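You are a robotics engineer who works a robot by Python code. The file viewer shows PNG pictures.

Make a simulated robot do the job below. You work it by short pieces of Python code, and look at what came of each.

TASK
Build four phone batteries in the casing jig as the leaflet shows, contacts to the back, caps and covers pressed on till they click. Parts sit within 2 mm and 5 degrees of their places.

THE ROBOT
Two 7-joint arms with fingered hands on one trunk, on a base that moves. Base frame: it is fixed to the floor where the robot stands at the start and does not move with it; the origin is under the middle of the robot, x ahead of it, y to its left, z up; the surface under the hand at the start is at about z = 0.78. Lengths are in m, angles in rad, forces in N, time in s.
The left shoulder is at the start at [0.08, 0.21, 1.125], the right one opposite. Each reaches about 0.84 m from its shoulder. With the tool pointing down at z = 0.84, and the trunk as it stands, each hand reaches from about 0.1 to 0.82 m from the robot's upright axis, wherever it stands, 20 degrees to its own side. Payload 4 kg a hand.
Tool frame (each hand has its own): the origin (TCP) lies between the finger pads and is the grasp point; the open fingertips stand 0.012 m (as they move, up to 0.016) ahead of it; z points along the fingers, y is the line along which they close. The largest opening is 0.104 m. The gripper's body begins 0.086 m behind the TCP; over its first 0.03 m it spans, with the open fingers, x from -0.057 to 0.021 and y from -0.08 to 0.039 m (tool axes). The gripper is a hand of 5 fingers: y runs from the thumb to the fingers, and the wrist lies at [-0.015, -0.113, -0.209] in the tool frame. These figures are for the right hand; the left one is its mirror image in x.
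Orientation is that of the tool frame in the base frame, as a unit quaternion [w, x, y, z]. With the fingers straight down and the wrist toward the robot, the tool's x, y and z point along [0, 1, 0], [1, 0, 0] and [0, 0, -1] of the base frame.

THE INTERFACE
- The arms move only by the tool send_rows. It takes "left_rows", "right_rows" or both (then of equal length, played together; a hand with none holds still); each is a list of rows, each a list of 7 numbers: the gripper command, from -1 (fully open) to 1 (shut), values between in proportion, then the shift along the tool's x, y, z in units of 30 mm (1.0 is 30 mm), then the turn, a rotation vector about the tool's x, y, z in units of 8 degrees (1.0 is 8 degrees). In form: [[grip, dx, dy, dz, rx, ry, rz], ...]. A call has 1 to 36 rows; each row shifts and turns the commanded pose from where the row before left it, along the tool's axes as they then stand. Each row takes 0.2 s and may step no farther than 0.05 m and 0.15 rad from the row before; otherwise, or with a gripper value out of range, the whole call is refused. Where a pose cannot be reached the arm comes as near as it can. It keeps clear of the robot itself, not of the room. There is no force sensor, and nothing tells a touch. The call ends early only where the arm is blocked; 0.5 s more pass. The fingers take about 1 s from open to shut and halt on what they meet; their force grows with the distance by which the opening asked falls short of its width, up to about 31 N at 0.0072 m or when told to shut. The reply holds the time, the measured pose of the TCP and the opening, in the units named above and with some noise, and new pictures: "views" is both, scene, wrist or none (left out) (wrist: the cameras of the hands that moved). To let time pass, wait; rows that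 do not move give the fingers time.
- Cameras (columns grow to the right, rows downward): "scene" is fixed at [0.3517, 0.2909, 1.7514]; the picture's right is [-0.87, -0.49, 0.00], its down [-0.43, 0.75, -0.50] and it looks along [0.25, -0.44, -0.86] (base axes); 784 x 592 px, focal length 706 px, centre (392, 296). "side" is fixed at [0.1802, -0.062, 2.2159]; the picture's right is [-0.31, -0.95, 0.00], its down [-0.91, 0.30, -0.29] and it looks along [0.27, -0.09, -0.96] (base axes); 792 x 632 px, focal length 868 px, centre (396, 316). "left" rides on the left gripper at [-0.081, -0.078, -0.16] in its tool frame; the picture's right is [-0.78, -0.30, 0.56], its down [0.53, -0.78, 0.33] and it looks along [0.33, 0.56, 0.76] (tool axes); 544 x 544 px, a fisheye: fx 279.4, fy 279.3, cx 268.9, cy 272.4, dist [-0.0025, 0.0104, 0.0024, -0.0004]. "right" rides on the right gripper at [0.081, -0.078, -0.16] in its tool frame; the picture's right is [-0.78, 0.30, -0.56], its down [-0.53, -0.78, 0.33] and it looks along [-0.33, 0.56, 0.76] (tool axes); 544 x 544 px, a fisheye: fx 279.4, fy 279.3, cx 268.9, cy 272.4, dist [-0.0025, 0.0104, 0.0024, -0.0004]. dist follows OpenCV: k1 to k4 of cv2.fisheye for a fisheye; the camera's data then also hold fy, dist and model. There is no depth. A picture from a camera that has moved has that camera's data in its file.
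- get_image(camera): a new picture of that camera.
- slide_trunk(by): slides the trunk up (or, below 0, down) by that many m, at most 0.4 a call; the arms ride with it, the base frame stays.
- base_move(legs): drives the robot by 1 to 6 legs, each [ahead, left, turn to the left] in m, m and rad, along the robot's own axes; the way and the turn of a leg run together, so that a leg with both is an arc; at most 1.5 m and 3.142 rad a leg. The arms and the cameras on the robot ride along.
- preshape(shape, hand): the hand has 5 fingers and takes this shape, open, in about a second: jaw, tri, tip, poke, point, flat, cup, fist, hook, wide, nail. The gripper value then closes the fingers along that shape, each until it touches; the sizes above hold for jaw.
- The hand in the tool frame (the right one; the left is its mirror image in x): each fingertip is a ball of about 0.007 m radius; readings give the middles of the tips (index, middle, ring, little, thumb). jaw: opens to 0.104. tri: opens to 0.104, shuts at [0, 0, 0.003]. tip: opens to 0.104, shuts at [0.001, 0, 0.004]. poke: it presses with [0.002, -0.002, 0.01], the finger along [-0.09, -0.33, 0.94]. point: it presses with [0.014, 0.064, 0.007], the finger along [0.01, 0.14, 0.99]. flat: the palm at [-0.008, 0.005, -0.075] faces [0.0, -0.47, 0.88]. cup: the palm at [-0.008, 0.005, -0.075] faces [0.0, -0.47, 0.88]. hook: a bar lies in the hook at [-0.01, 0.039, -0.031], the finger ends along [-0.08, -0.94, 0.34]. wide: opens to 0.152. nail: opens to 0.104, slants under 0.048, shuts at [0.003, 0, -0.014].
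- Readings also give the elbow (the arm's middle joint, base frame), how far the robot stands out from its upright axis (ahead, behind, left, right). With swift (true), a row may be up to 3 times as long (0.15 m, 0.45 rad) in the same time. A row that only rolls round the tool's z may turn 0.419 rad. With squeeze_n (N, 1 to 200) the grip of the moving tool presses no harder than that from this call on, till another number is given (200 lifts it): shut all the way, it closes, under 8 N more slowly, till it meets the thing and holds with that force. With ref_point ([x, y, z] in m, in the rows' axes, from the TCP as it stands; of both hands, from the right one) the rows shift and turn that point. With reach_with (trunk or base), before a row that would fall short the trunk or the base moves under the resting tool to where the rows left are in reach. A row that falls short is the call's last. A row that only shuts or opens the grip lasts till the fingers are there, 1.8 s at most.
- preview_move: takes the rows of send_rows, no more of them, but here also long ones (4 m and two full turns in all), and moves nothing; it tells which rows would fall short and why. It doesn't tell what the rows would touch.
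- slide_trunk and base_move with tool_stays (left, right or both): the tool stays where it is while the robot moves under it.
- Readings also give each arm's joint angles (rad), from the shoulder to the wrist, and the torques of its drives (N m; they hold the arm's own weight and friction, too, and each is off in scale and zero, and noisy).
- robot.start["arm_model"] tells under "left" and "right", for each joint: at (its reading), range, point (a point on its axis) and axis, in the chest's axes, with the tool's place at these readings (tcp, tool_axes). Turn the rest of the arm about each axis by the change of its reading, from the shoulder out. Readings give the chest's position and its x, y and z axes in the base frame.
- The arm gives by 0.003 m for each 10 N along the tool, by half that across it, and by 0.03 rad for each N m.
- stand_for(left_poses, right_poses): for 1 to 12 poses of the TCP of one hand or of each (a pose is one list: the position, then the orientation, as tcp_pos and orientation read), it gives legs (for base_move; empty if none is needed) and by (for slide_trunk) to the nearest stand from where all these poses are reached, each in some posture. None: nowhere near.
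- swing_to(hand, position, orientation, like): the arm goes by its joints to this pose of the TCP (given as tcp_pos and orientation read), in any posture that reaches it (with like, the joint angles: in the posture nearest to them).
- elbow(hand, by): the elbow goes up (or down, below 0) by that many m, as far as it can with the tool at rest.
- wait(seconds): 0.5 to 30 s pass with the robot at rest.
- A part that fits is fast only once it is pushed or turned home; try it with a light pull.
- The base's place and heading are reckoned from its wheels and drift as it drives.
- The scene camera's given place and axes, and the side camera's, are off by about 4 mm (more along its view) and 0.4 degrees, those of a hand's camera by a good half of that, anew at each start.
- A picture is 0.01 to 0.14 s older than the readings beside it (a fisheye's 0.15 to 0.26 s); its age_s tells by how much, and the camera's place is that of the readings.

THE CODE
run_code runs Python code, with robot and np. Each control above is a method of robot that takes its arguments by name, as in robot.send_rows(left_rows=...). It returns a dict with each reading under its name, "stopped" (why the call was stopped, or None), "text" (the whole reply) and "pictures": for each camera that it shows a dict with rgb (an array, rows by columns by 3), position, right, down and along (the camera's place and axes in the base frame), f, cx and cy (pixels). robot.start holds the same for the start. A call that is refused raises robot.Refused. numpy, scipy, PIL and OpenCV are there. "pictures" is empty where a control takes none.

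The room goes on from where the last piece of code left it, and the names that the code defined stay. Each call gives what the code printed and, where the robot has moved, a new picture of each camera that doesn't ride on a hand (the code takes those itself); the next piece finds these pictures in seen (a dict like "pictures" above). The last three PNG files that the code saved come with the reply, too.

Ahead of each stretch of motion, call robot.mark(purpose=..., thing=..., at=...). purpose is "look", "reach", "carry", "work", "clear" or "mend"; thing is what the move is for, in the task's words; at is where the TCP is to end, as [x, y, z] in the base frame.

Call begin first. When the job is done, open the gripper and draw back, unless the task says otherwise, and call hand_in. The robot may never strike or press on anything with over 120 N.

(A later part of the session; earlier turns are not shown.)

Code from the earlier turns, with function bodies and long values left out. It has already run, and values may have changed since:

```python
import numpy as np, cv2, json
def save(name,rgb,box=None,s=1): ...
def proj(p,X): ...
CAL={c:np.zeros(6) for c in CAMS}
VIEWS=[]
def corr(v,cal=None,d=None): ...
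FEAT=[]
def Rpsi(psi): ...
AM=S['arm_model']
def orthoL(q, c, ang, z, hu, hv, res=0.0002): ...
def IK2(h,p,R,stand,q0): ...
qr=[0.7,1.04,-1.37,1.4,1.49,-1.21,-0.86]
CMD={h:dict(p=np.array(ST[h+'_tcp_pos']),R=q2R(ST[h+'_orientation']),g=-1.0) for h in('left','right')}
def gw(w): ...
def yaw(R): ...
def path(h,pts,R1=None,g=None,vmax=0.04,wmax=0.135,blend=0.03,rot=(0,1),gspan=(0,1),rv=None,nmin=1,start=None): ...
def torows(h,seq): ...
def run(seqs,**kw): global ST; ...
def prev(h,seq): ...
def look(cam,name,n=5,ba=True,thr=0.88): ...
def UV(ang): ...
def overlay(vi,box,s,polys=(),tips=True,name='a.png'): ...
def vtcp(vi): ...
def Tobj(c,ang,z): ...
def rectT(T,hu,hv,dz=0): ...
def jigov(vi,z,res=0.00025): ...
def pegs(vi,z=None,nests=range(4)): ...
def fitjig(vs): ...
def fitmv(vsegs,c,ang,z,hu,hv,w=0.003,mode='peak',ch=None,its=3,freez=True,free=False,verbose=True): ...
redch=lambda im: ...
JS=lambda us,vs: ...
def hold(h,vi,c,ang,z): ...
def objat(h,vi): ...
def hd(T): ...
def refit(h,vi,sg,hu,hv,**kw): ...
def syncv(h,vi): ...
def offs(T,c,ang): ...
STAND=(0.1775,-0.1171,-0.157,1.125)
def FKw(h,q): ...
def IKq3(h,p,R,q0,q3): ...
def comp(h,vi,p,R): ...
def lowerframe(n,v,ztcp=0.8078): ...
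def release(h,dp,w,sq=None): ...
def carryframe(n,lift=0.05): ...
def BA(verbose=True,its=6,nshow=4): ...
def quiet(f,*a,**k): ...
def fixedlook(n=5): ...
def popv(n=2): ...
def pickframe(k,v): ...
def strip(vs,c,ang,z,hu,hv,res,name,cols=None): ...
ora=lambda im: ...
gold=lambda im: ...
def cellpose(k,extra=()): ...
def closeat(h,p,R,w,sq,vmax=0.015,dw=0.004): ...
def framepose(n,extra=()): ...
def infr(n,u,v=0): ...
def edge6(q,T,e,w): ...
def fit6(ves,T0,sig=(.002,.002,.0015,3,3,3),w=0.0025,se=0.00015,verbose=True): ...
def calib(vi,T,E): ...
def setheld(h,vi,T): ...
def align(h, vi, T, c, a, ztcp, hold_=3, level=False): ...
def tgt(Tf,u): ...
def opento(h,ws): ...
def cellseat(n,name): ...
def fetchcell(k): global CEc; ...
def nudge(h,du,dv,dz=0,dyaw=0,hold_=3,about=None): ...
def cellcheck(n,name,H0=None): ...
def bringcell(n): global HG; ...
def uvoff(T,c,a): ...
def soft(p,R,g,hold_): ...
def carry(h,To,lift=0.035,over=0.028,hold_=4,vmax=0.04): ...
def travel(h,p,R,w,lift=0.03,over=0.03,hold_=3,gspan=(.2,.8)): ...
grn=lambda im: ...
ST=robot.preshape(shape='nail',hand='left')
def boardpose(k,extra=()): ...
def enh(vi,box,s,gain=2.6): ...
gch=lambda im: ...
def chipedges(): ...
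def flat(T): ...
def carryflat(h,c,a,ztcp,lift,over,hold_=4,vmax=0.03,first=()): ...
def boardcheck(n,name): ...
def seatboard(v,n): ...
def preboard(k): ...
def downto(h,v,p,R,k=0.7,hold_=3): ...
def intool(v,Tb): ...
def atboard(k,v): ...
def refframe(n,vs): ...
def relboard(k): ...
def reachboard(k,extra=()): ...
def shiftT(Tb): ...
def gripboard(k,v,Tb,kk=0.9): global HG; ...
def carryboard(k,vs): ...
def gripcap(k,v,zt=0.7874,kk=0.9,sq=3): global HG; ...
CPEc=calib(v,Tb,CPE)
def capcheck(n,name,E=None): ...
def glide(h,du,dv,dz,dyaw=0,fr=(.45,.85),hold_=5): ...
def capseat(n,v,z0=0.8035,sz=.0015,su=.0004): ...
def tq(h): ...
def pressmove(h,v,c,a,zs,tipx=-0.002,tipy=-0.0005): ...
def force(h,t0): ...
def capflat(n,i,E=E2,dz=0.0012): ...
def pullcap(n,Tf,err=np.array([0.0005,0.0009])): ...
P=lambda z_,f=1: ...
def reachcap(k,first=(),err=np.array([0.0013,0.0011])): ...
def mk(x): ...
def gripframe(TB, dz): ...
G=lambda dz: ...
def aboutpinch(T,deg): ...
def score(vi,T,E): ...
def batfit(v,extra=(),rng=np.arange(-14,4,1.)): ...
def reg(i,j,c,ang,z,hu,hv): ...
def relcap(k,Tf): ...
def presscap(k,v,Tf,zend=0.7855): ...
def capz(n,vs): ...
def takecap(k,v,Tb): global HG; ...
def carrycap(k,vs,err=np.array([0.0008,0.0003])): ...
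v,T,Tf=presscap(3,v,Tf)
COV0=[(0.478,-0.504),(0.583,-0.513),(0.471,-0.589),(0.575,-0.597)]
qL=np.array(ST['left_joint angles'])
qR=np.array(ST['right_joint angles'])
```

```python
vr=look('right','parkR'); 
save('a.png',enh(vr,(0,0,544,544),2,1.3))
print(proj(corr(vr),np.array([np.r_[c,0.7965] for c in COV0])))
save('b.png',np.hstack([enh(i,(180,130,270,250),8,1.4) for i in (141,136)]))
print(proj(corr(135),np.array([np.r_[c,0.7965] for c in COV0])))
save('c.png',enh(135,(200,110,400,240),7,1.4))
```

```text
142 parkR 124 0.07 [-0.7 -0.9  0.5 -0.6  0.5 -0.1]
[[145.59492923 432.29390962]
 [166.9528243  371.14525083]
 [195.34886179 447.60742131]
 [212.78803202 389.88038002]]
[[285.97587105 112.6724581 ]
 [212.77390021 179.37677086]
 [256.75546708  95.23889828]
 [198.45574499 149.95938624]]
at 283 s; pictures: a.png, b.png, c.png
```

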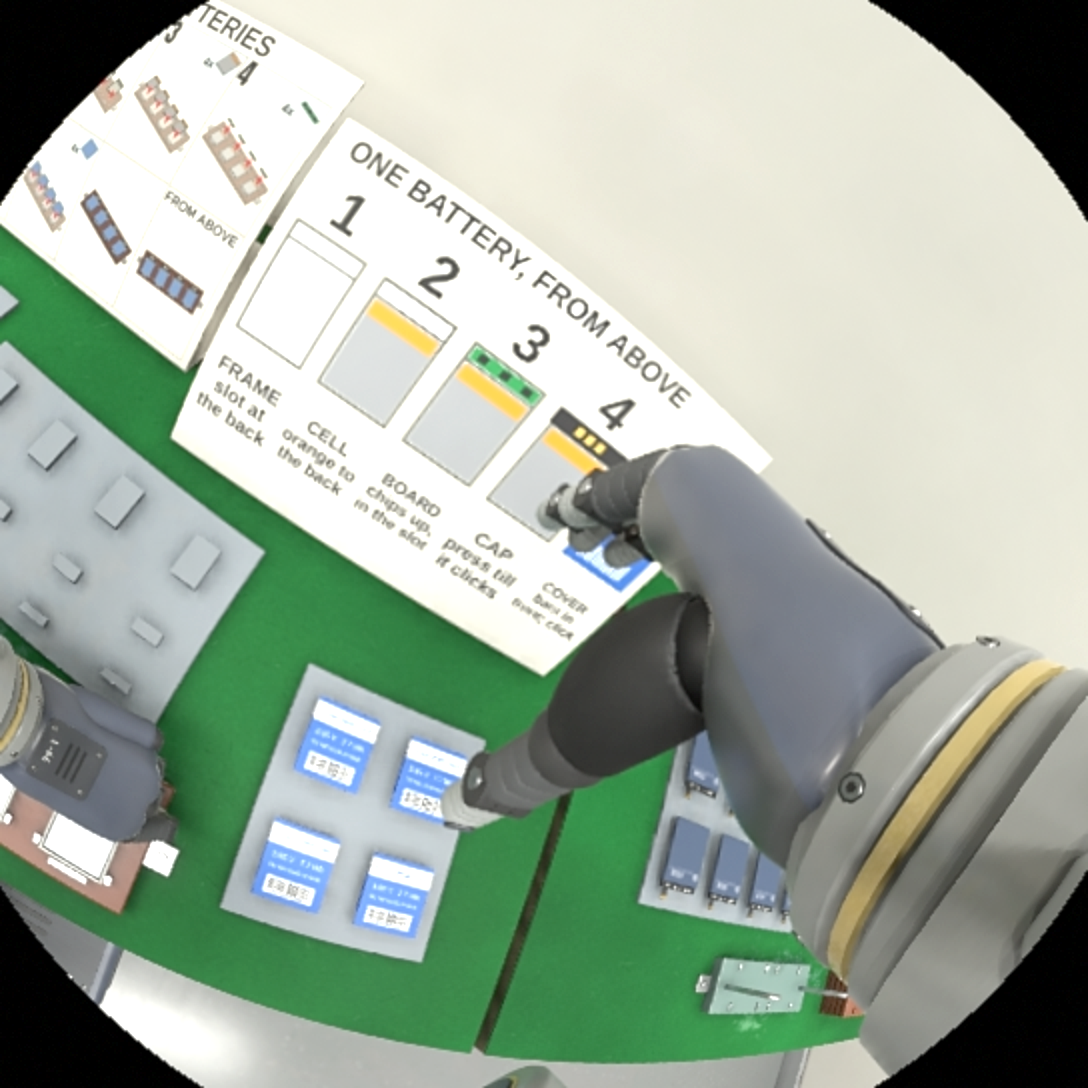

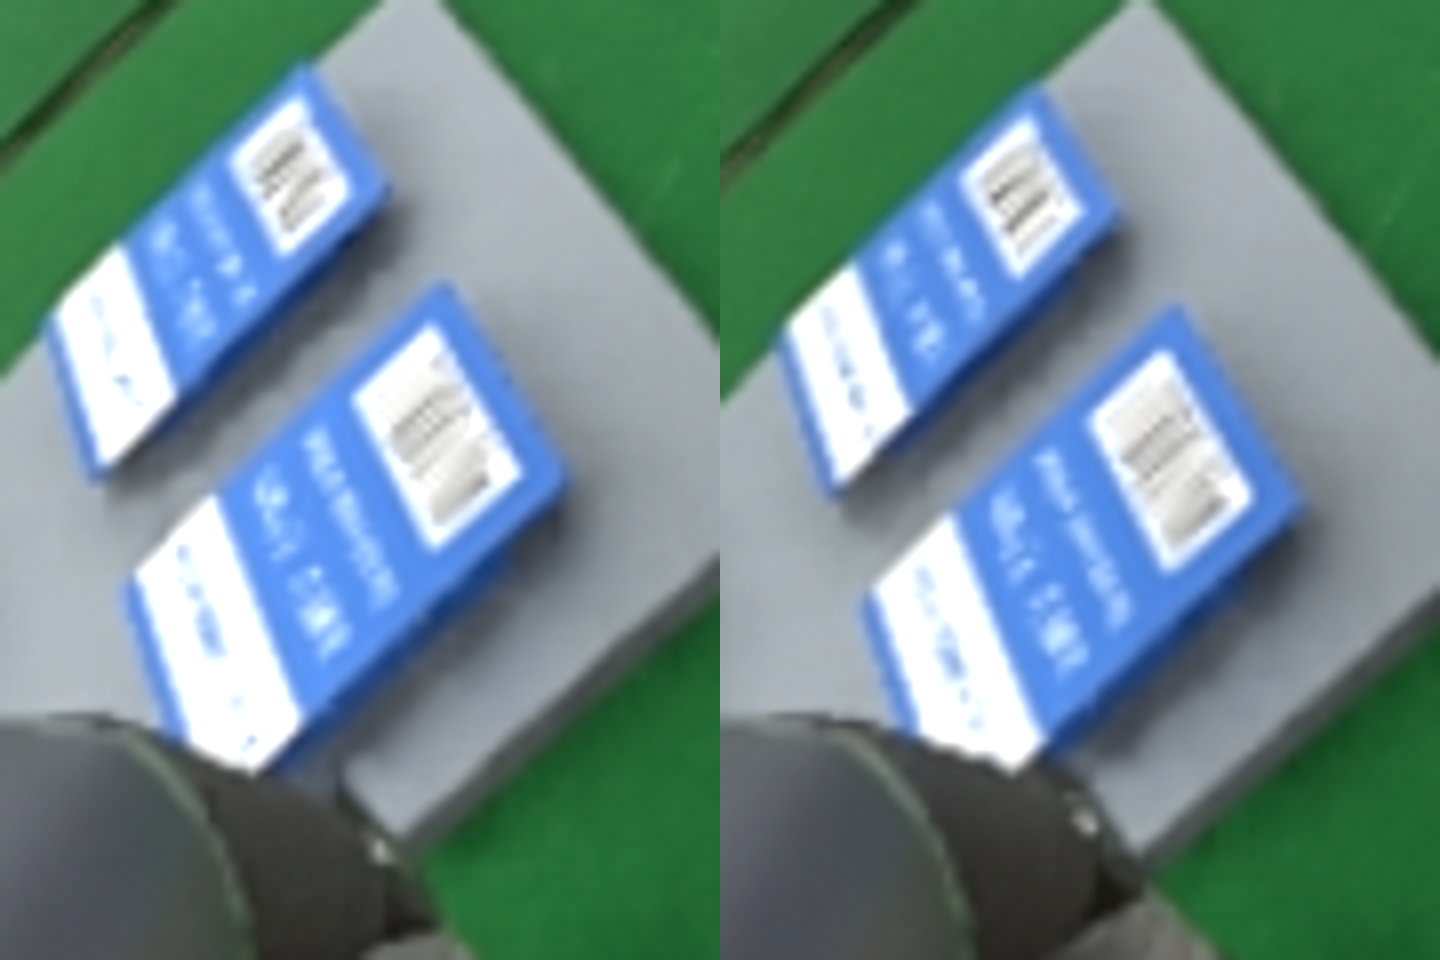

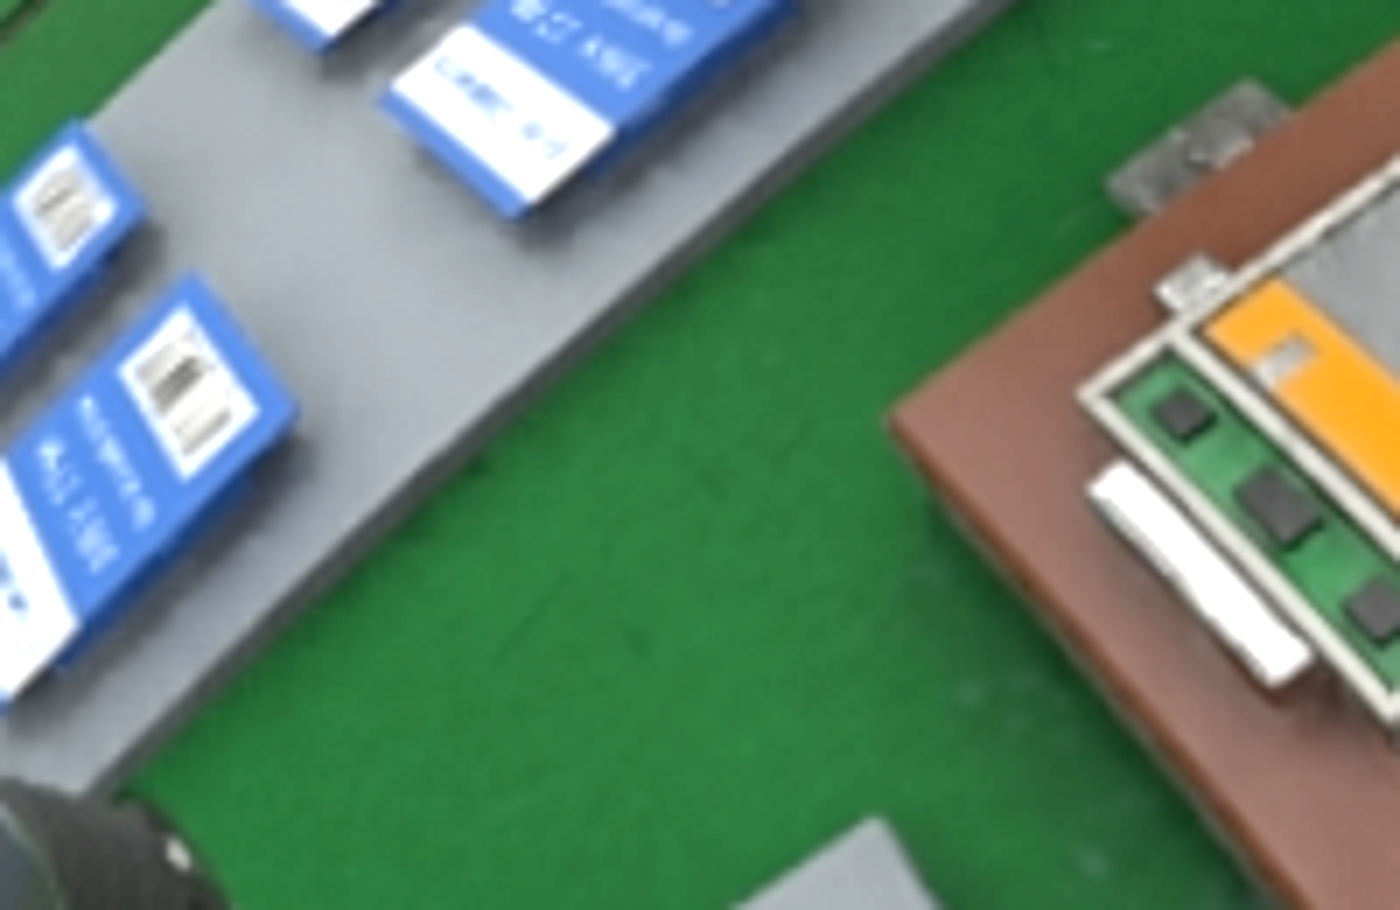

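```python
print([(i,V['name'],V['cam']) for i,V in enumerate(VIEWS) if i<109 and V['name']!='s'])
rows=[]
for c in COV0[:3]:
    rows.append(np.hstack([orthoL(corr(i),c,-4,0.7965,0.042,0.036,0.00025) for i in (142,141,136,135,127)]))
im=np.vstack(rows).copy(); save('a.png',im)
print(len(FEAT),[ (np.round(f['X'],3).tolist()) for f in FEAT if f['X'][1]<-0.43 and f['last']>=142][:200])
```

```text
[(0, 'scene0', 'scene'), (1, 'side0', 'side'), (2, 'left0', 'left'), (3, 'right0', 'right'), (4, 'scene1', 'scene'), (5, 'side1', 'side'), (6, 'left1', 'left'), (7, 'right1', 'right'), (8, 'preA', 'left'), (9, 'atA', 'left'), (10, 'gripA', 'left'), (11, 'hovN1', 'left'), (12, 'hovN1b', 'left'), (13, 'inN1', 'left'), (14, 'aftN1', 'left'), (15, 'preD', 'left'), (16, 'gripD', 'left'), (17, 'hovN4', 'left'), (18, 'inN4', 'left'), (19, 'preC', 'left'), (20, 'gripC', 'left'), (21, 'hovN3', 'left'), (22, 'inN3', 'left'), (23, 'preB', 'left'), (24, 'gripB', 'left'), (25, 'hovN2', 'left'), (26, 'preB2', 'left'), (27, 'gripB', 'left'), (28, 'hovN2', 'left'), (29, 'inN2', 'left'), (30, 'preCell1', 'left'), (33, 'r2', 'right'), (34, 'preCell1b', 'left'), (35, 'gripCell1', 'left'), (36, 'hovC1', 'left'), (37, 'relC1', 'left'), (38, 'seatC1', 'left'), (39, 'preCell', 'left'), (40, 'gripCell', 'left'), (41, 'hovC', 'left'), (42, 'relC', 'left'), (43, 'relC', 'left'), (44, 'seatC2', 'left'), (45, 'preCell', 'left'), (46, 'gripCell', 'left'), (47, 'hovC', 'left'), (48, 'relC', 'left'), (49, 'relC', 'left'), (50, 'seatC3', 'left'), (51, 'preCell', 'left'), (52, 'gripCell', 'left'), (53, 'hovC', 'left'), (54, 'relC', 'left'), (55, 'relC', 'left'), (56, 'relC', 'left'), (57, 'seatC4', 'left'), (58, 'preB4', 'left'), (59, 'preB4b', 'left'), (60, 'atB4', 'left'), (61, 'gripB4', 'left'), (62, 'liftB4',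 'left'), (63, 'liftB4b', 'left'), (64, 'hovB4', 'left'), (65, 'hovB4b', 'left'), (66, 'lowB4', 'left'), (67, 'lowB4b', 'left'), (68, 'relB4', 'left'), (69, 'preB3', 'left'), (70, 'atB3', 'left'), (71, 'atB3b', 'left'), (72, 'gripB3', 'left'), (73, 'hovB3', 'left'), (74, 'lowB3', 'left'), (75, 'lowB3b', 'left'), (76, 'lowB3c', 'left'), (77, 'lowB3d', 'left'), (78, 'relB3', 'left'), (79, 'atB2', 'left'), (80, 'gripB2', 'left'), (81, 'hovB2', 'left'), (82, 'lowB2', 'left'), (83, 'relB2', 'left'), (84, 'atB1', 'left'), (85, 'gripB1', 'left'), (86, 'hovB1', 'left'), (87, 'lowB1', 'left'), (88, 'lowB1b', 'left'), (89, 'lowB1c', 'left'), (90, 'relB1', 'left'), (91, 'preCap1', 'left'), (92, 'gripCap1', 'left'), (93, 'liftCap1', 'left'), (94, 'hovCap1', 'left'), (95, 'lowCap1', 'left'), (96, 'inCap1', 'left'), (97, 'relCap1', 'left'), (98, 'prsCap1', 'left'), (99, 'prsCap1b', 'left'), (100, 'pullCap1', 'left'), (101, 'atCap2', 'left'), (104, 'r3', 'right'), (105, 'preBat', 'left'), (106, 'gripBat', 'left'), (107, 'liftBat', 'left')]
290 [[0.835, -0.668, 1.0], [0.854, -0.513, 0.99], [0.843, -0.589, 0.992], [0.824, -0.64, 0.974], [0.837, -0.558, 0.974], [0.875, -0.431, 1.003], [0.827, -0.62, 0.973], [0.821, -0.658, 0.973], [0.829, -0.6, 0.972], [0.833, -0.579, 0.972], [0.816, -0.681, 0.973], [0.803, -0.636, 0.938], [0.875, -0.523, 1.028], [0.87, -0.562, 1.031], [0.887, -0.451, 1.028], [0.878, -0.504, 1.028], [0.858, -0.623, 1.026], [0.779, -0.633, 0.896], [0.863, -0.593, 1.027], [0.773, -0.44, 0.831], [0.769, -0.58, 0.865], [0.873, -0.542, 1.03], [0.783, -0.431, 0.847], [0.764, -0.499, 0.832], [0.847, -0.486, 0.97], [0.748, -0.591, 0.831], [0.76, -0.527, 0.833], [0.757, -0.549, 0.835], [0.758, -0.583, 0.846], [0.786, -0.475, 0.863], [0.745, -0.626, 0.835], [0.851, -0.452, 0.969],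 [0.746, -0.665, 0.848], [0.768, -0.472, 0.832], [0.781, -0.5, 0.862], [0.787, -0.642, 0.912], [0.843, -0.508, 0.97], [0.839, -0.534, 0.97], [0.882, -0.471, 1.025], [0.753, -0.638, 0.852], [0.778, -0.521, 0.862], [0.756, -0.608, 0.851], [0.795, -0.53, 0.894], [0.804, -0.472, 0.894], [0.792, -0.552, 0.894], [0.782, -0.612, 0.894], [0.808, -0.45, 0.894], [0.752, -0.678, 0.861], [0.779, -0.687, 0.909], [0.62, -0.596, 0.797], [0.449, -0.572, 0.795], [0.494, -0.484, 0.796], [0.507, -0.485, 0.795], [0.451, -0.524, 0.796], [0.598, -0.493, 0.796], [0.487, -0.568, 0.796], [0.591, -0.577, 0.796], [0.604, -0.579, 0.796], [0.499, -0.57, 0.796], [0.567, -0.533, 0.796], [0.611, -0.494, 0.796], [0.559, -0.496, 0.796], [0.548, -0.618, 0.796], [0.454, -0.487, 0.796], [0.462, -0.525, 0.796], [0.444, -0.609, 0.796], [0.569, -0.498, 0.796], [0.492, -0.595, 0.797], [0.501, -0.535, 0.796], [0.49, -0.534, 0.796], [0.638, -0.478, 0.787], [0.595, -0.543, 0.796], [0.616, -0.569, 0.797], [0.606, -0.544, 0.796], [0.455, -0.609, 0.796], [0.555, -0.533, 0.796], [0.464, -0.489, 0.796], [0.559, -0.617, 0.797], [0.602, -0.632, 0.795], [0.47, -0.583, 0.797], [0.588, -0.628, 0.796], [0.563, -0.581, 0.796], [0.551, -0.581, 0.796], [0.45, -0.574, 0.797], [0.6, -0.628, 0.796], [0.65, -0.603, 0.781], [0.587, -0.512, 0.796], [0.476, -0.568, 0.797], [0.468, -0.616, 0.797]]
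at 283 s; pictures: a.png
```

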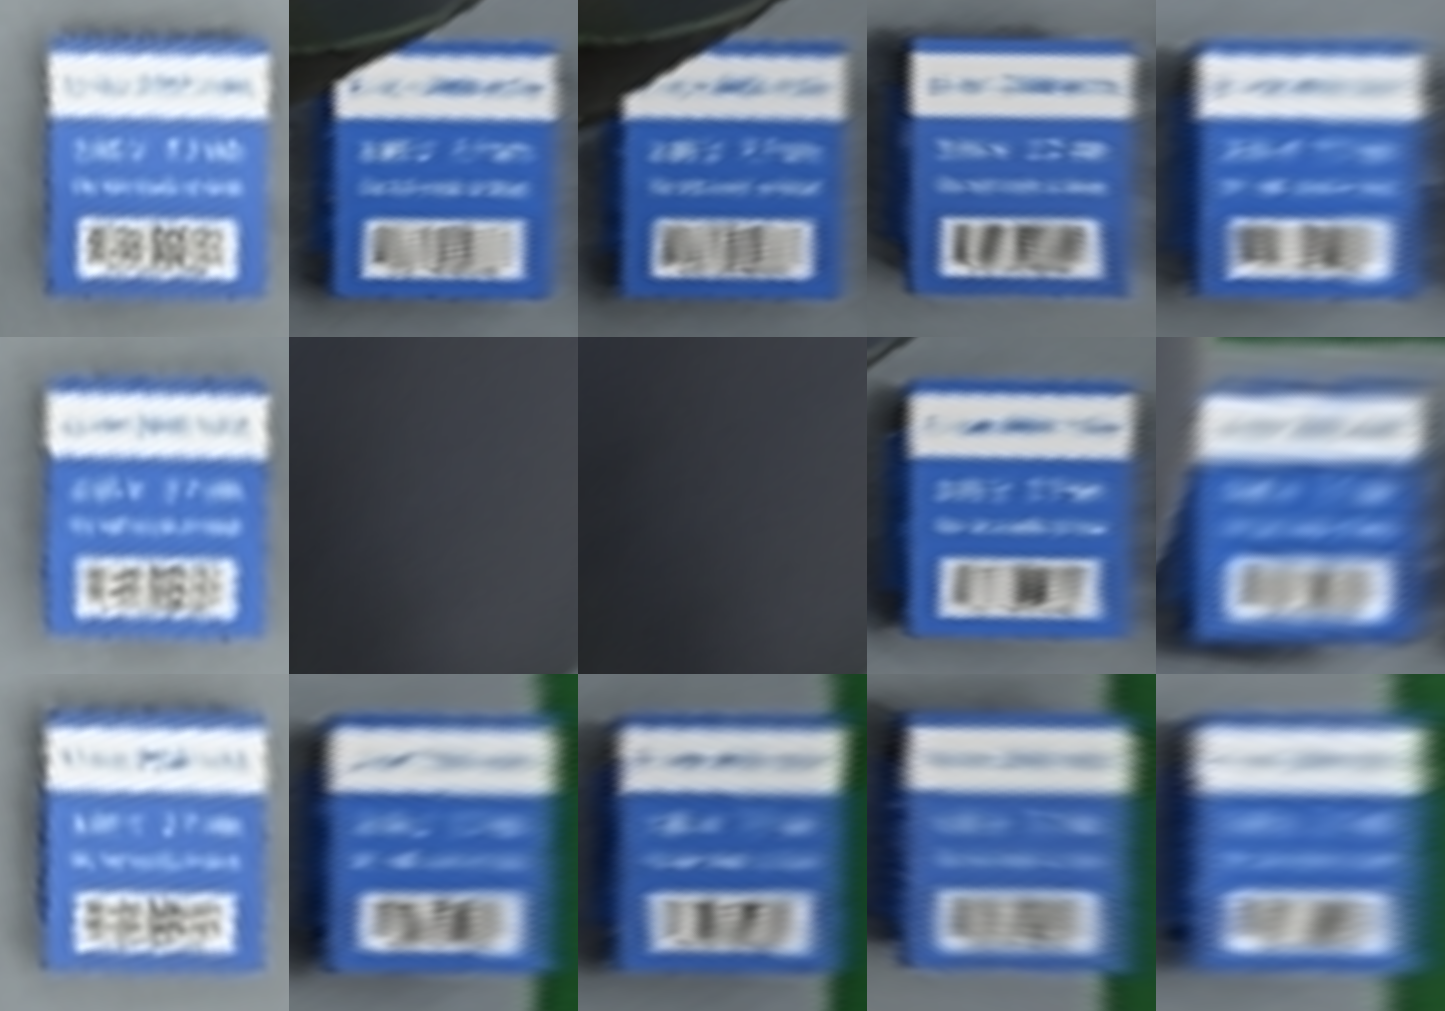

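```python
red=lambda im:im[...,0].copy()
blu=lambda im:(im[...,2]-0.5*im[...,0]-0.5*im[...,1])
def mkCE(sb=.029,sf=.0123,bb=-.0127,bf=-.0277,bw=.0203,hw=.0273):
    E=[]
    for sp in [(-.022,-.008),(-.007,.007),(.008,.022)]: E+=[('u',sb,sp,'down',red),('u',sf,sp,'up',red)]
    for sp in [(-.017,-.003),(.003,.017)]: E+=[('u',bb,sp,'down',red),('u',bf,sp,'up',red)]
    E+=[('v',bw,(-.025,-.015),'down',red),('v',-bw,(-.025,-.015),'up',red),('v',hw,(.015,.027),'down',red),('v',-hw,(.015,.027),'up',red)]
    return E
CE=mkCE()
COV=[]
for k,c in enumerate(COV0):
    c=np.array(c)-0.0034*UV(-4)[1][:2]
    vs=[142,104,135,134,126]+([141,136,138] if k!=1 else [])
    T=fit6([(i,CE) for i in vs],Tobj(c,-4.3,0.7965),sig=(.002,.002,.002,.02,.02,1),verbose=False)
    COV.append((T[:2,3].copy(),hd(T),T[2,3])); print(COV[-1])
    for i in (142,135): print('   ',np.array([edge6(corr(i),T,e,0.0014)[0]*1e3 for e in CE]).round(1))
```

```text
(array([ 0.47795116, -0.5074399 ]), np.float64(-4.735877799798514), np.float64(0.7960690115438047))
    [-0.7  0.  -0.7  0.1 -0.7  0.1 -0.1 -0.  -0.1  0.1 -0.6  0.1  0.1 -0.2]
    [-0.8  0.2 -0.8  0.1 -0.8  0.1 -0.1 -0.  -0.2  0.1 -0.2  0.4  0.8 -0.3]
(array([ 0.58246852, -0.51594658]), np.float64(-4.395723158511303), np.float64(0.7961169956589379))
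    [-0.8  0.  -0.7  0.1 -0.7  0.1  0.  -0.2 -0.   0.  -0.5  0.2  0.2 -0.3]
    [-0.8 -0.1 -0.6  0.1 -0.5  0.3 -0.2 -0.1 -0.2  0.1 -0.1  0.6  0.9 -0.7]
(array([ 0.47099378, -0.5916973 ]), np.float64(-4.718198028304653), np.float64(0.7962085828275542))
    [-0.7  0.1 -0.9  0.3 -0.7  0.  -0.1  0.2 -0.   0.1 -0.6  0.2 -0.2 -0.1]
    [-0.6 -0.2 -0.7 -0.3 -0.8  0.1  0.5 -0.4  0.5 -0.4  0.5 -0.1  0.9 -0.9]
(array([ 0.57548376, -0.60060724]), np.float64(-4.510659172013167), np.float64(0.7959634107374892))
    [-0.7  0.1 -0.9  0.3 -0.6  0.1  0.2 -0.   0.1 -0.1 -0.3  1.1 -0.1 -0.8]
    [-0.9 -0.1 -0.9 -0.3 -0.5 -0.3  0.6 -0.7  0.6 -0.5 -0.1 -0.7  0.3 -1. ]
at 283 s; pictures: none, as the robot has not moved
```

```python
CE=mkCE(sb=.0283,sf=.0124,bb=-.0128,bf=-.0277,bw=.0200)
c=CMD['left']; p=c['p'].copy(); R=c['R']; g=c['g']
robot.mark(purpose='clear',thing='cap 4',at=[float(p[0]),float(p[1]),0.815])
run({'left':[(np.r_[p[:2],z_],R,g) for z_ in (0.792,0.799,0.806,0.812,0.815,0.815,0.815)]})
v=look('left','upCap4'); capflat(3,v); capflat(3,v,CPEc); capflat(2,v,CPEc)
save('b.png',enh(v,(220,250,340,390),9,1.8))
```

```text
left t 284.2 p [ 0.495  -0.3539  0.815 ] yaw -99.90 err mm [0.8 0.8 0. ] deg [ 0.14  0.14 -0.16] w 0.0317 stop None
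143 upCap4 28 0.13 [-1.3  0.7  0.5 -0.6 -0.3  0.6]
  off u,v mm -0.2 -0.04 deg -0.01 z 0.8041 tilt [ 0. -0.]
  off u,v mm -0.22 -0.05 deg 0.1 z 0.8041 tilt [ 0. -0.]
  off u,v mm -0.13 -0.04 deg 0.21 z 0.8041 tilt [0. 0.]
at 284 s; pictures: scene, side, b.png
```

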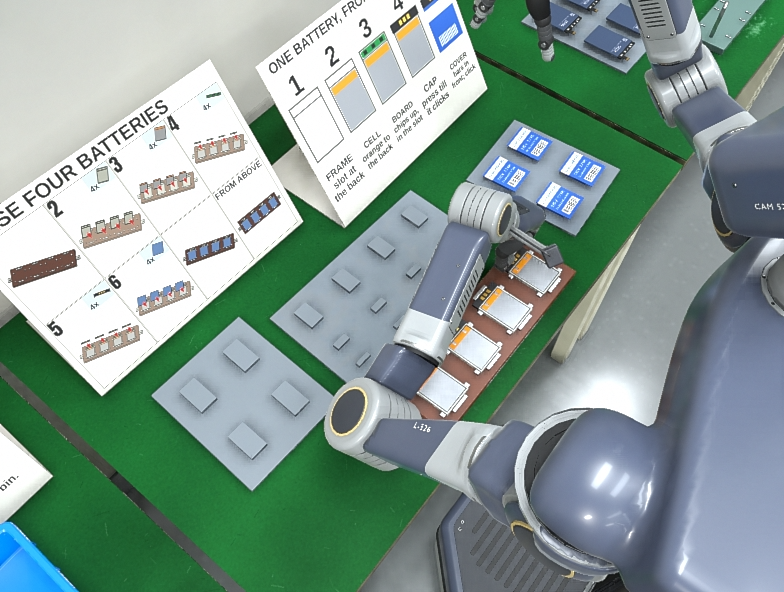

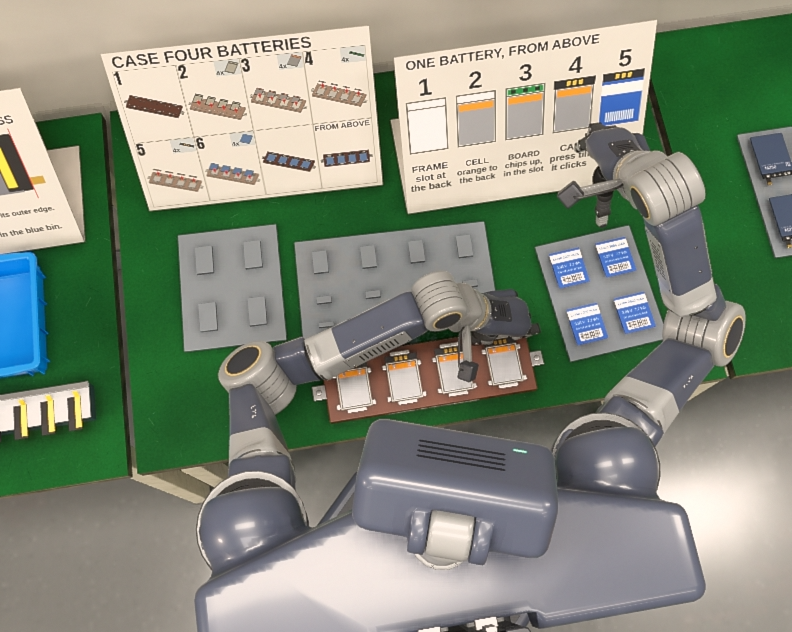

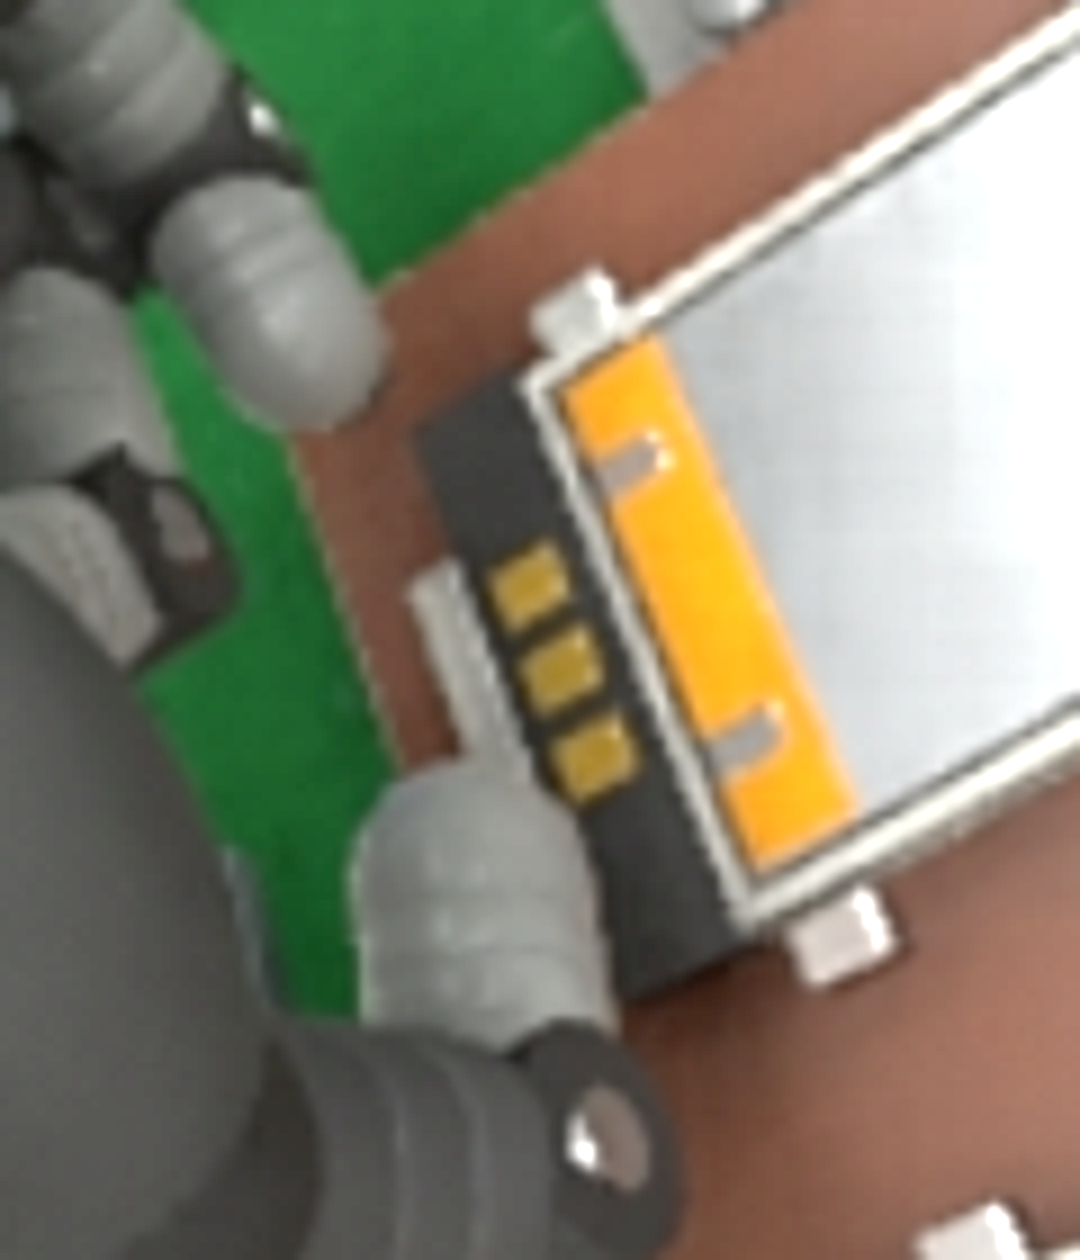

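```python
LP=np.array([0.50,0.17,0.93])
sL=path('left',[CMD['left']['p']+[0,0,0.06],LP],Rpsi(-99),-1,blend=0.05,gspan=(.15,.7)); print(len(sL)); prev('left',sL)
print(IK2('left',LP,Rpsi(-99),STAND,qL))
print(CMD['right'], vtcp(142))
c,a,z=COV[0]; ph=np.r_[c,0.84]
sR=path('right',[ph+[0.02,0,0.05],ph],Rpsi(a+90),gw(0.062),blend=0.04,rot=(.05,.9)); print(len(sR)); 
print(robot.preview_move(right_rows=torows('right',sR))['text'])
ch=[]
for k in range(4):
    ch+=[(np.r_[COV[k][0],0.83],Rpsi(COV[k][1]+90),0),(np.r_[COV[k][0],0.788],Rpsi(COV[k][1]+90),0),(np.r_[infr(k,-.006)[0],0.83],Rpsi(81),0),(np.r_[infr(k,-.006)[0],0.786],Rpsi(81),0)]
print(robot.preview_move(right_rows=torows('right',sR+ch))['text'])
qT,e,m,el=IK2('right',ph,Rpsi(a+90),STAND,[1.49,1.06,-1.52,1.53,1.71,-1.63,-1.6]); print(qT,e,m,el)
for f in np.linspace(0,1,9):
    x,R_,pt=FKw('right',qR+(qT-qR)*f); print(x.round(3),round(yaw(R_)),R_[:,2].round(2),pt[3].round(2))
```

```text
17
every row is in reach
left fingertips at the last pose, as now bent (base frame): [[0.493, 0.149, 0.944], [0.509, 0.174, 0.976], [0.525, 0.175, 0.984], [0.537, 0.174, 0.991], [0.501, 0.195, 0.944]]
(array([ 1.74463579,  1.25302652, -1.27484879,  1.90091332,  2.01735882, -1.82919713, -1.28848115]), np.float64(1.7152534747422103e-16), np.float64(0.12286420700609546), array([0.26624242, 0.36012721, 1.02535602]))
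{'p': array([ 0.6114, -0.5032,  1.0818]), 'R': array([[ 0.15786885,  0.98746006,  0.00022393],
       [ 0.98745606, -0.15786885,  0.00281909],
       [ 0.00281909, -0.00022393, -0.999996  ]]), 'g': -1.0} (array([ 0.60966993, -0.50301966,  1.08199673]), array([[ 0.15609005,  0.987742  , -0.00128268],
       [ 0.98774192, -0.15608802,  0.00155827],
       [ 0.00133896, -0.00151019, -0.99999796]]))
17
every row is in reach
right fingertips at the last pose, as now bent (base frame): [[0.475, -0.448, 0.838], [0.492, -0.449, 0.837], [0.509, -0.45, 0.841], [0.524, -0.453, 0.86], [0.472, -0.566, 0.839]]
right hand would fall short: row 20, 21, 22, 24, 25, 26, 29 (row 20: the arm would meet the other arm; short by 0.17 m and 0.017 rad; another posture of the arm reaches the last pose; with reach_with the robot looks for a place from which the rows are in reach)
right fingertips at the last pose, as now bent (base frame): [[0.456, -0.288, 0.784], [0.473, -0.29, 0.783], [0.49, -0.292, 0.787], [0.504, -0.296, 0.806], [0.444, -0.404, 0.785]]
[ 1.47849031  1.1509412  -1.43423193  1.58626239  1.8017313  -1.69162026 -1.50869837] 1.8938481038811526e-16 0.31550973761496115 [ 0.1870704  -0.60856178  1.00112216]
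[ 0.61  -0.502  1.084] -9 [ 0.  0. -1.] [ 0.37 -0.59  1.03]
[ 0.597 -0.512  1.05 ] 4 [-0.1  -0.1  -0.99] [ 0.35 -0.6   1.03]
[ 0.582 -0.52   1.016] 16 [-0.16 -0.18 -0.97] [ 0.32 -0.6   1.03]
[ 0.565 -0.527  0.983] 30 [-0.19 -0.24 -0.95] [ 0.3  -0.61  1.02]
[ 0.548 -0.531  0.951] 43 [-0.19 -0.26 -0.95] [ 0.28 -0.61  1.02]
[ 0.53  -0.531  0.92 ] 56 [-0.17 -0.25 -0.95] [ 0.25 -0.61  1.01]
[ 0.512 -0.527  0.891] 68 [-0.12 -0.2  -0.97] [ 0.23 -0.61  1.01]
[ 0.494 -0.519  0.864] 77 [-0.07 -0.11 -0.99] [ 0.21 -0.61  1.  ]
[ 0.478 -0.507  0.84 ] 85 [-0.  0. -1.] [ 0.19 -0.61  1.  ]
at 284 s; pictures: scene, side
```

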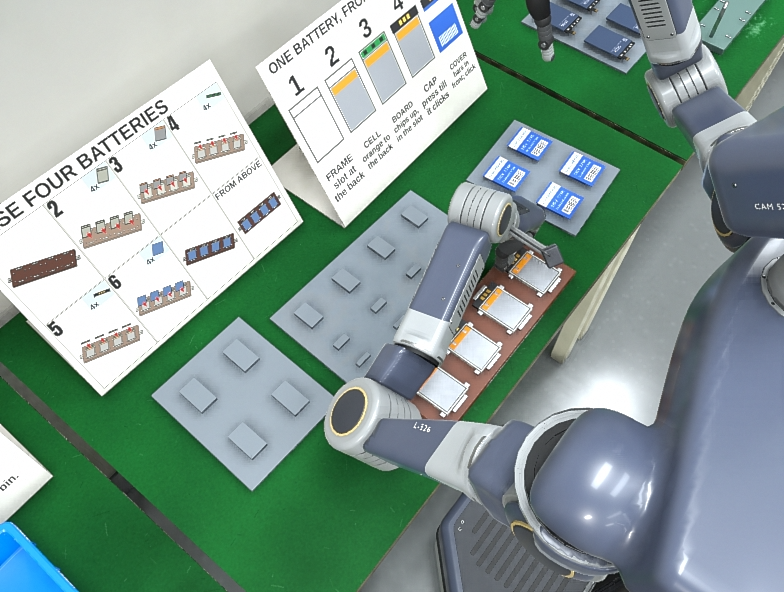

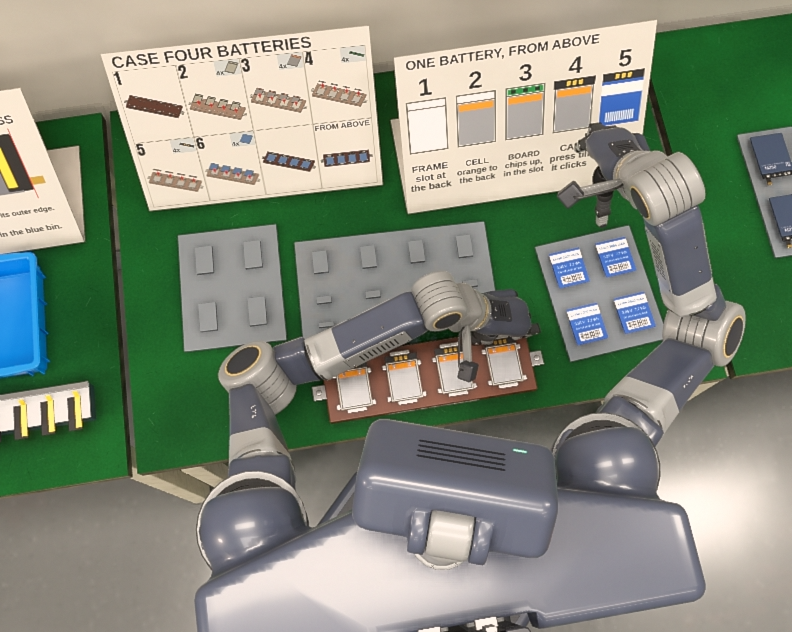

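```python
LP=np.array([0.52,0.15,0.92]); print(IK2('left',LP,Rpsi(-85),STAND,qL)[2])
c,a,z=COV[0]; ph=np.r_[c,0.822]
robot.mark(purpose='reach',thing='cover 1',at=[float(c[0]),float(c[1]),0.788])
ST=robot.preshape(shape='nail',hand='right'); CMD['right']['g']=-1
CMD['right']['p']=np.array([0.6100,-0.5028,1.0825])
sL=path('left',[CMD['left']['p']+[0,0,0.06],LP],Rpsi(-85),-1,blend=0.05,gspan=(.15,.7),rot=(.3,1))
sR=path('right',[ph+[0.01,0,0.07],ph],Rpsi(a+90),gw(0.062),blend=0.05,rot=(.05,.93),gspan=(.3,.9),nmin=19)
print(len(sL),len(sR))
sR+= [sR[-1]]*4
print(robot.preview_move(left_rows=torows('left',sL+[sL[-1]]*(len(sR)-len(sL))),right_rows=torows('right',sR))['text'][:300])
run({'left':sL,'right':sR},squeeze_n=200)
print(ST['right_joint angles'],ST['right_elbow'],ST['left_joint angles'])
v=look('right','preCov1'); print(vtcp(v),CAL['right'])
T=fit6([(v,CE)],Tobj(*COV[0]),sig=(.001,.001,.00005,.02,.02,.5))
overlay(v,(150,200,400,450),4,[rectT(T,.0323,.0273)])
```

```text
0.13252584267002865
16 19
every row is in reach
left fingertips at the last pose, as now bent (base frame): [[0.519, 0.129, 0.933], [0.528, 0.156, 0.966], [0.544, 0.161, 0.974], [0.555, 0.163, 0.981], [0.515, 0.174, 0.934]]
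right fingertips at the last pose, as now bent (base frame): [[0.481, -0.449, 0.819], [0.487, -0.511, 
left t 290.7 p [0.5196 0.1496 0.9185] yaw -85.04 err mm [-0.4 -0.4 -1.5] deg [-0.14  0.05 -0.04] w 0.0937 stop None
right t 290.7 p [ 0.4795 -0.5081  0.8223] yaw 85.58 err mm [ 1.6 -0.7  0.3] deg [-0.08  0.29  0.31] w 0.0617 stop None
[1.459, 1.04, -1.361, 1.566, 1.684, -1.763, -1.525] [0.1915, -0.5915, 0.9667] [1.688, 1.023, -1.133, 1.967, 1.806, -1.864, -1.012]
144 preCov1 97 0.12 [-1.2  0.5  0.2 -0.6 -0.  -0.2]
(array([ 0.47914598, -0.5085517 ,  0.82210566]), array([[-0.99693673,  0.07808245, -0.00450339],
       [ 0.07809272,  0.99694378, -0.00215023],
       [ 0.00432173, -0.00249532, -0.99998755]])) [-0.00251062 -0.00134892 -0.00019649  0.00317509  0.00072956 -0.00145516]
  fit6 d mm [ 0.28  0.21 -0.01] deg [-0.    0.    0.03] res [-0.1  0.1 -0.1  0.1 -0.1  0.1 -0.1  0.1 -0.1  0.1 -0.1  0.1  0. ]
at 292 s; pictures: scene, side, a.png
```

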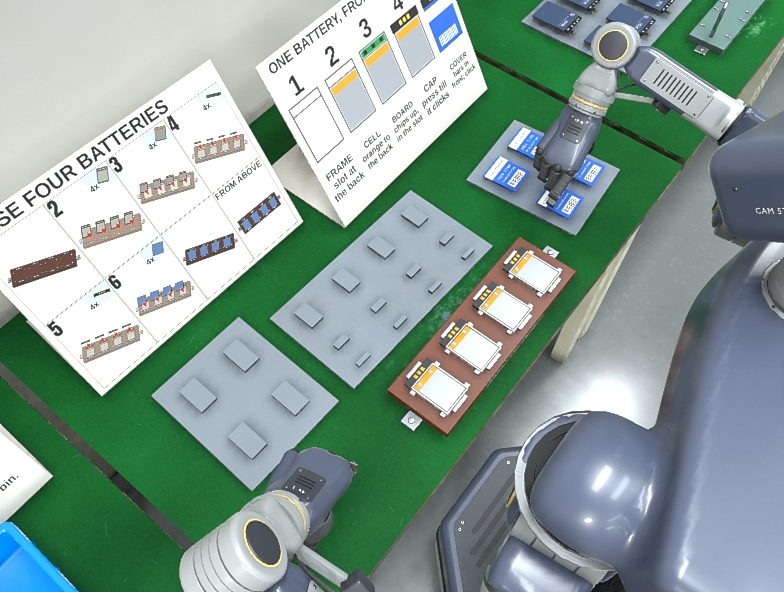

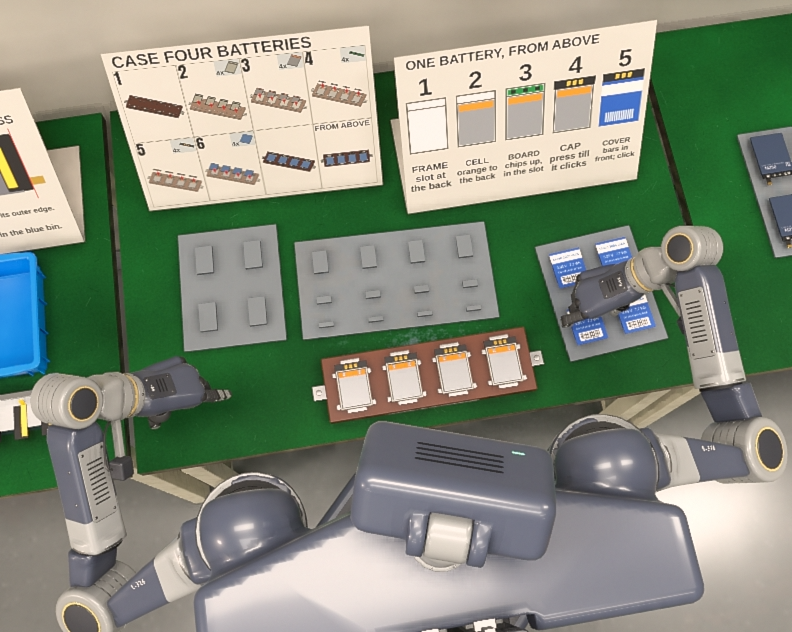

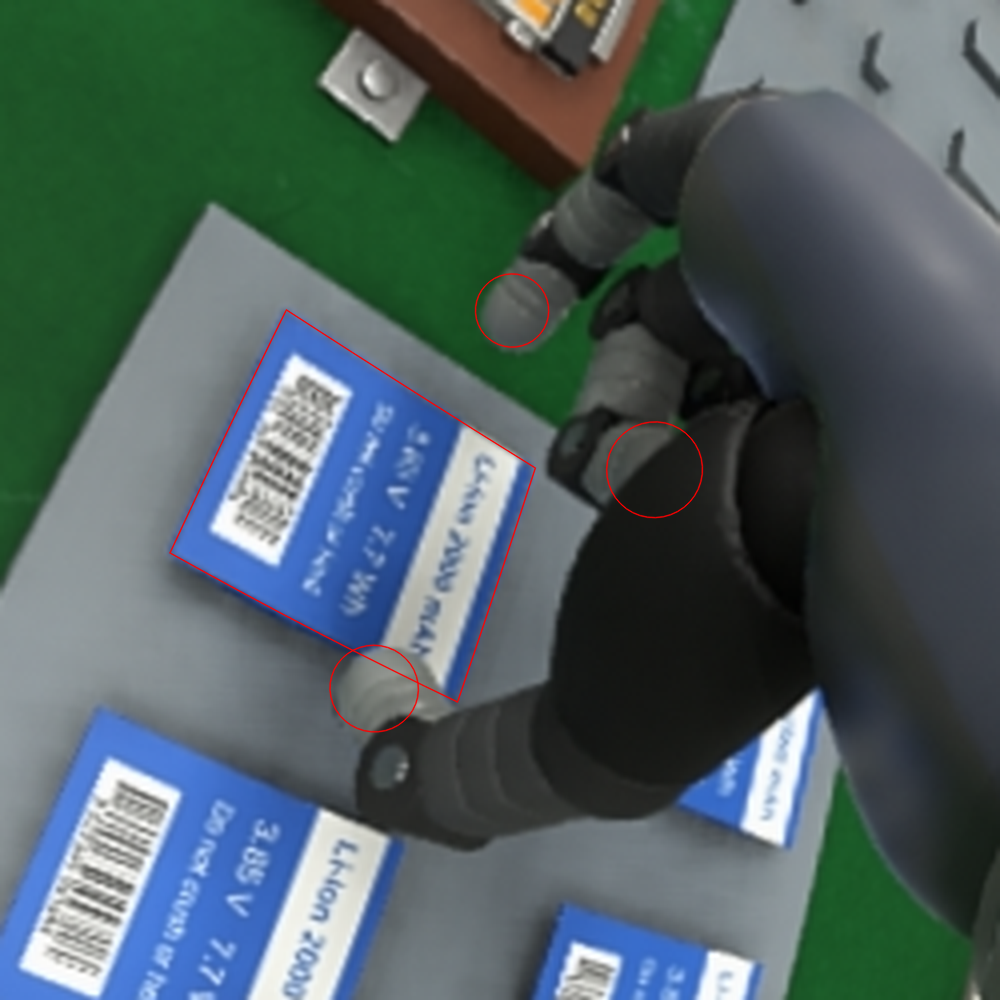

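```python
def tipview(vi,k,hw=0.016,res=0.00005,mirror=False):
    # picture of a fingertip, resampled on a plane through its nominal place, in tool axes
    q=corr(vi); p,R=vtcp(vi); t=np.array([[-0.0003,0.037,-0.003],[0.0005,-0.037,-0.003]][k]); mx=np.array([-1 if mirror else 1,1,1])
    cam=np.array([0.081,-0.078,-0.16]); d=t-cam; d/=np.linalg.norm(d); a=np.cross([0,1,0],d); a/=np.linalg.norm(a); b=np.cross(d,a)
    s=np.arange(-hw,hw,res); P=(t+s[None,:,None]*a+s[:,None,None]*b)*mx
    uv=proj(q,p+P@R.T).astype(np.float32); im=cv2.remap(q['rgb'],uv[...,0],uv[...,1],cv2.INTER_CUBIC)
    im=(255*np.clip(im/255*1.8,0,1)**.8).astype(np.uint8); n=len(s)//2
    cv2.circle(im,(n,n),int(0.007/res),(255,0,0),1); return im
save('a.png',np.vstack([np.hstack([tipview(134,k,mirror=True),tipview(144,k),tipview(116,k,mirror=True)]) for k in (0,1)])[::1,::1])
print(VIEWS[134]['tips'][[0,4]],VIEWS[144]['tips'][[0,4]],VIEWS[116]['tips'][[0,4]])
COV[0]=(T[:2,3].copy(),hd(T),COV[0][2])
T2=fit6([(v,CE)],Tobj(*COV[2]),sig=(.001,.001,.00005,.02,.02,.5)); COV[2]=(T2[:2,3].copy(),hd(T2),COV[2][2])
im=np.hstack([orthoL(corr(v),COV[k][0],COV[k][1],COV[k][2],0.040,0.035,0.0001) for k in (0,2)]).copy()
for x0 in (0,701):
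    cv2.rectangle(im,(x0+350-273,400-323),(x0+350+273,400+323),(255,0,0),1)
save('b.png',im)
q=corr(v)
for TT in (T,T2):
  for e in [('u',.0323,(-.02,0),'down',blu),('u',.0323,(0,.02),'down',blu),('u',-.0323,(-.02,0),'up',blu),('u',-.0323,(0,.02),'up',blu),('v',.0273,(-.03,-.022),'down',blu),('v',.0273,(-.02,.005),'down',blu),('v',-.0273,(-.03,-.022),'up',blu),('v',-.0273,(-.015,.0),'up',blu)]:
    print(round(edge6(q,TT,e,.003)[0]*1e3,2),end=' ')
  print()
```

```text
[[-0.0002  0.0375 -0.0029]
 [-0.0001 -0.0384 -0.0055]] [[-0.0005  0.0378 -0.0019]
 [ 0.0008 -0.0399 -0.0039]] [[ 0.0004  0.0376 -0.0036]
 [ 0.0006 -0.0386 -0.0046]]
  fit6 d mm [ 0.18 -0.13 -0.01] deg [0.   0.   0.02] res [-0.1  0.1 -0.3  0.1 -0.2  0.2 -0.1  0.1 -0.1  0.1 -0.1  0.1  0.1 -0. ]
-0.5 -0.45 -0.25 -0.25 -0.1 -0.15 -0.2 -0.65 
-0.5 -0.45 -0.35 -0.25 0.1 0.1 -0.05 -0.05
at 292 s; pictures: a.png, b.png
```

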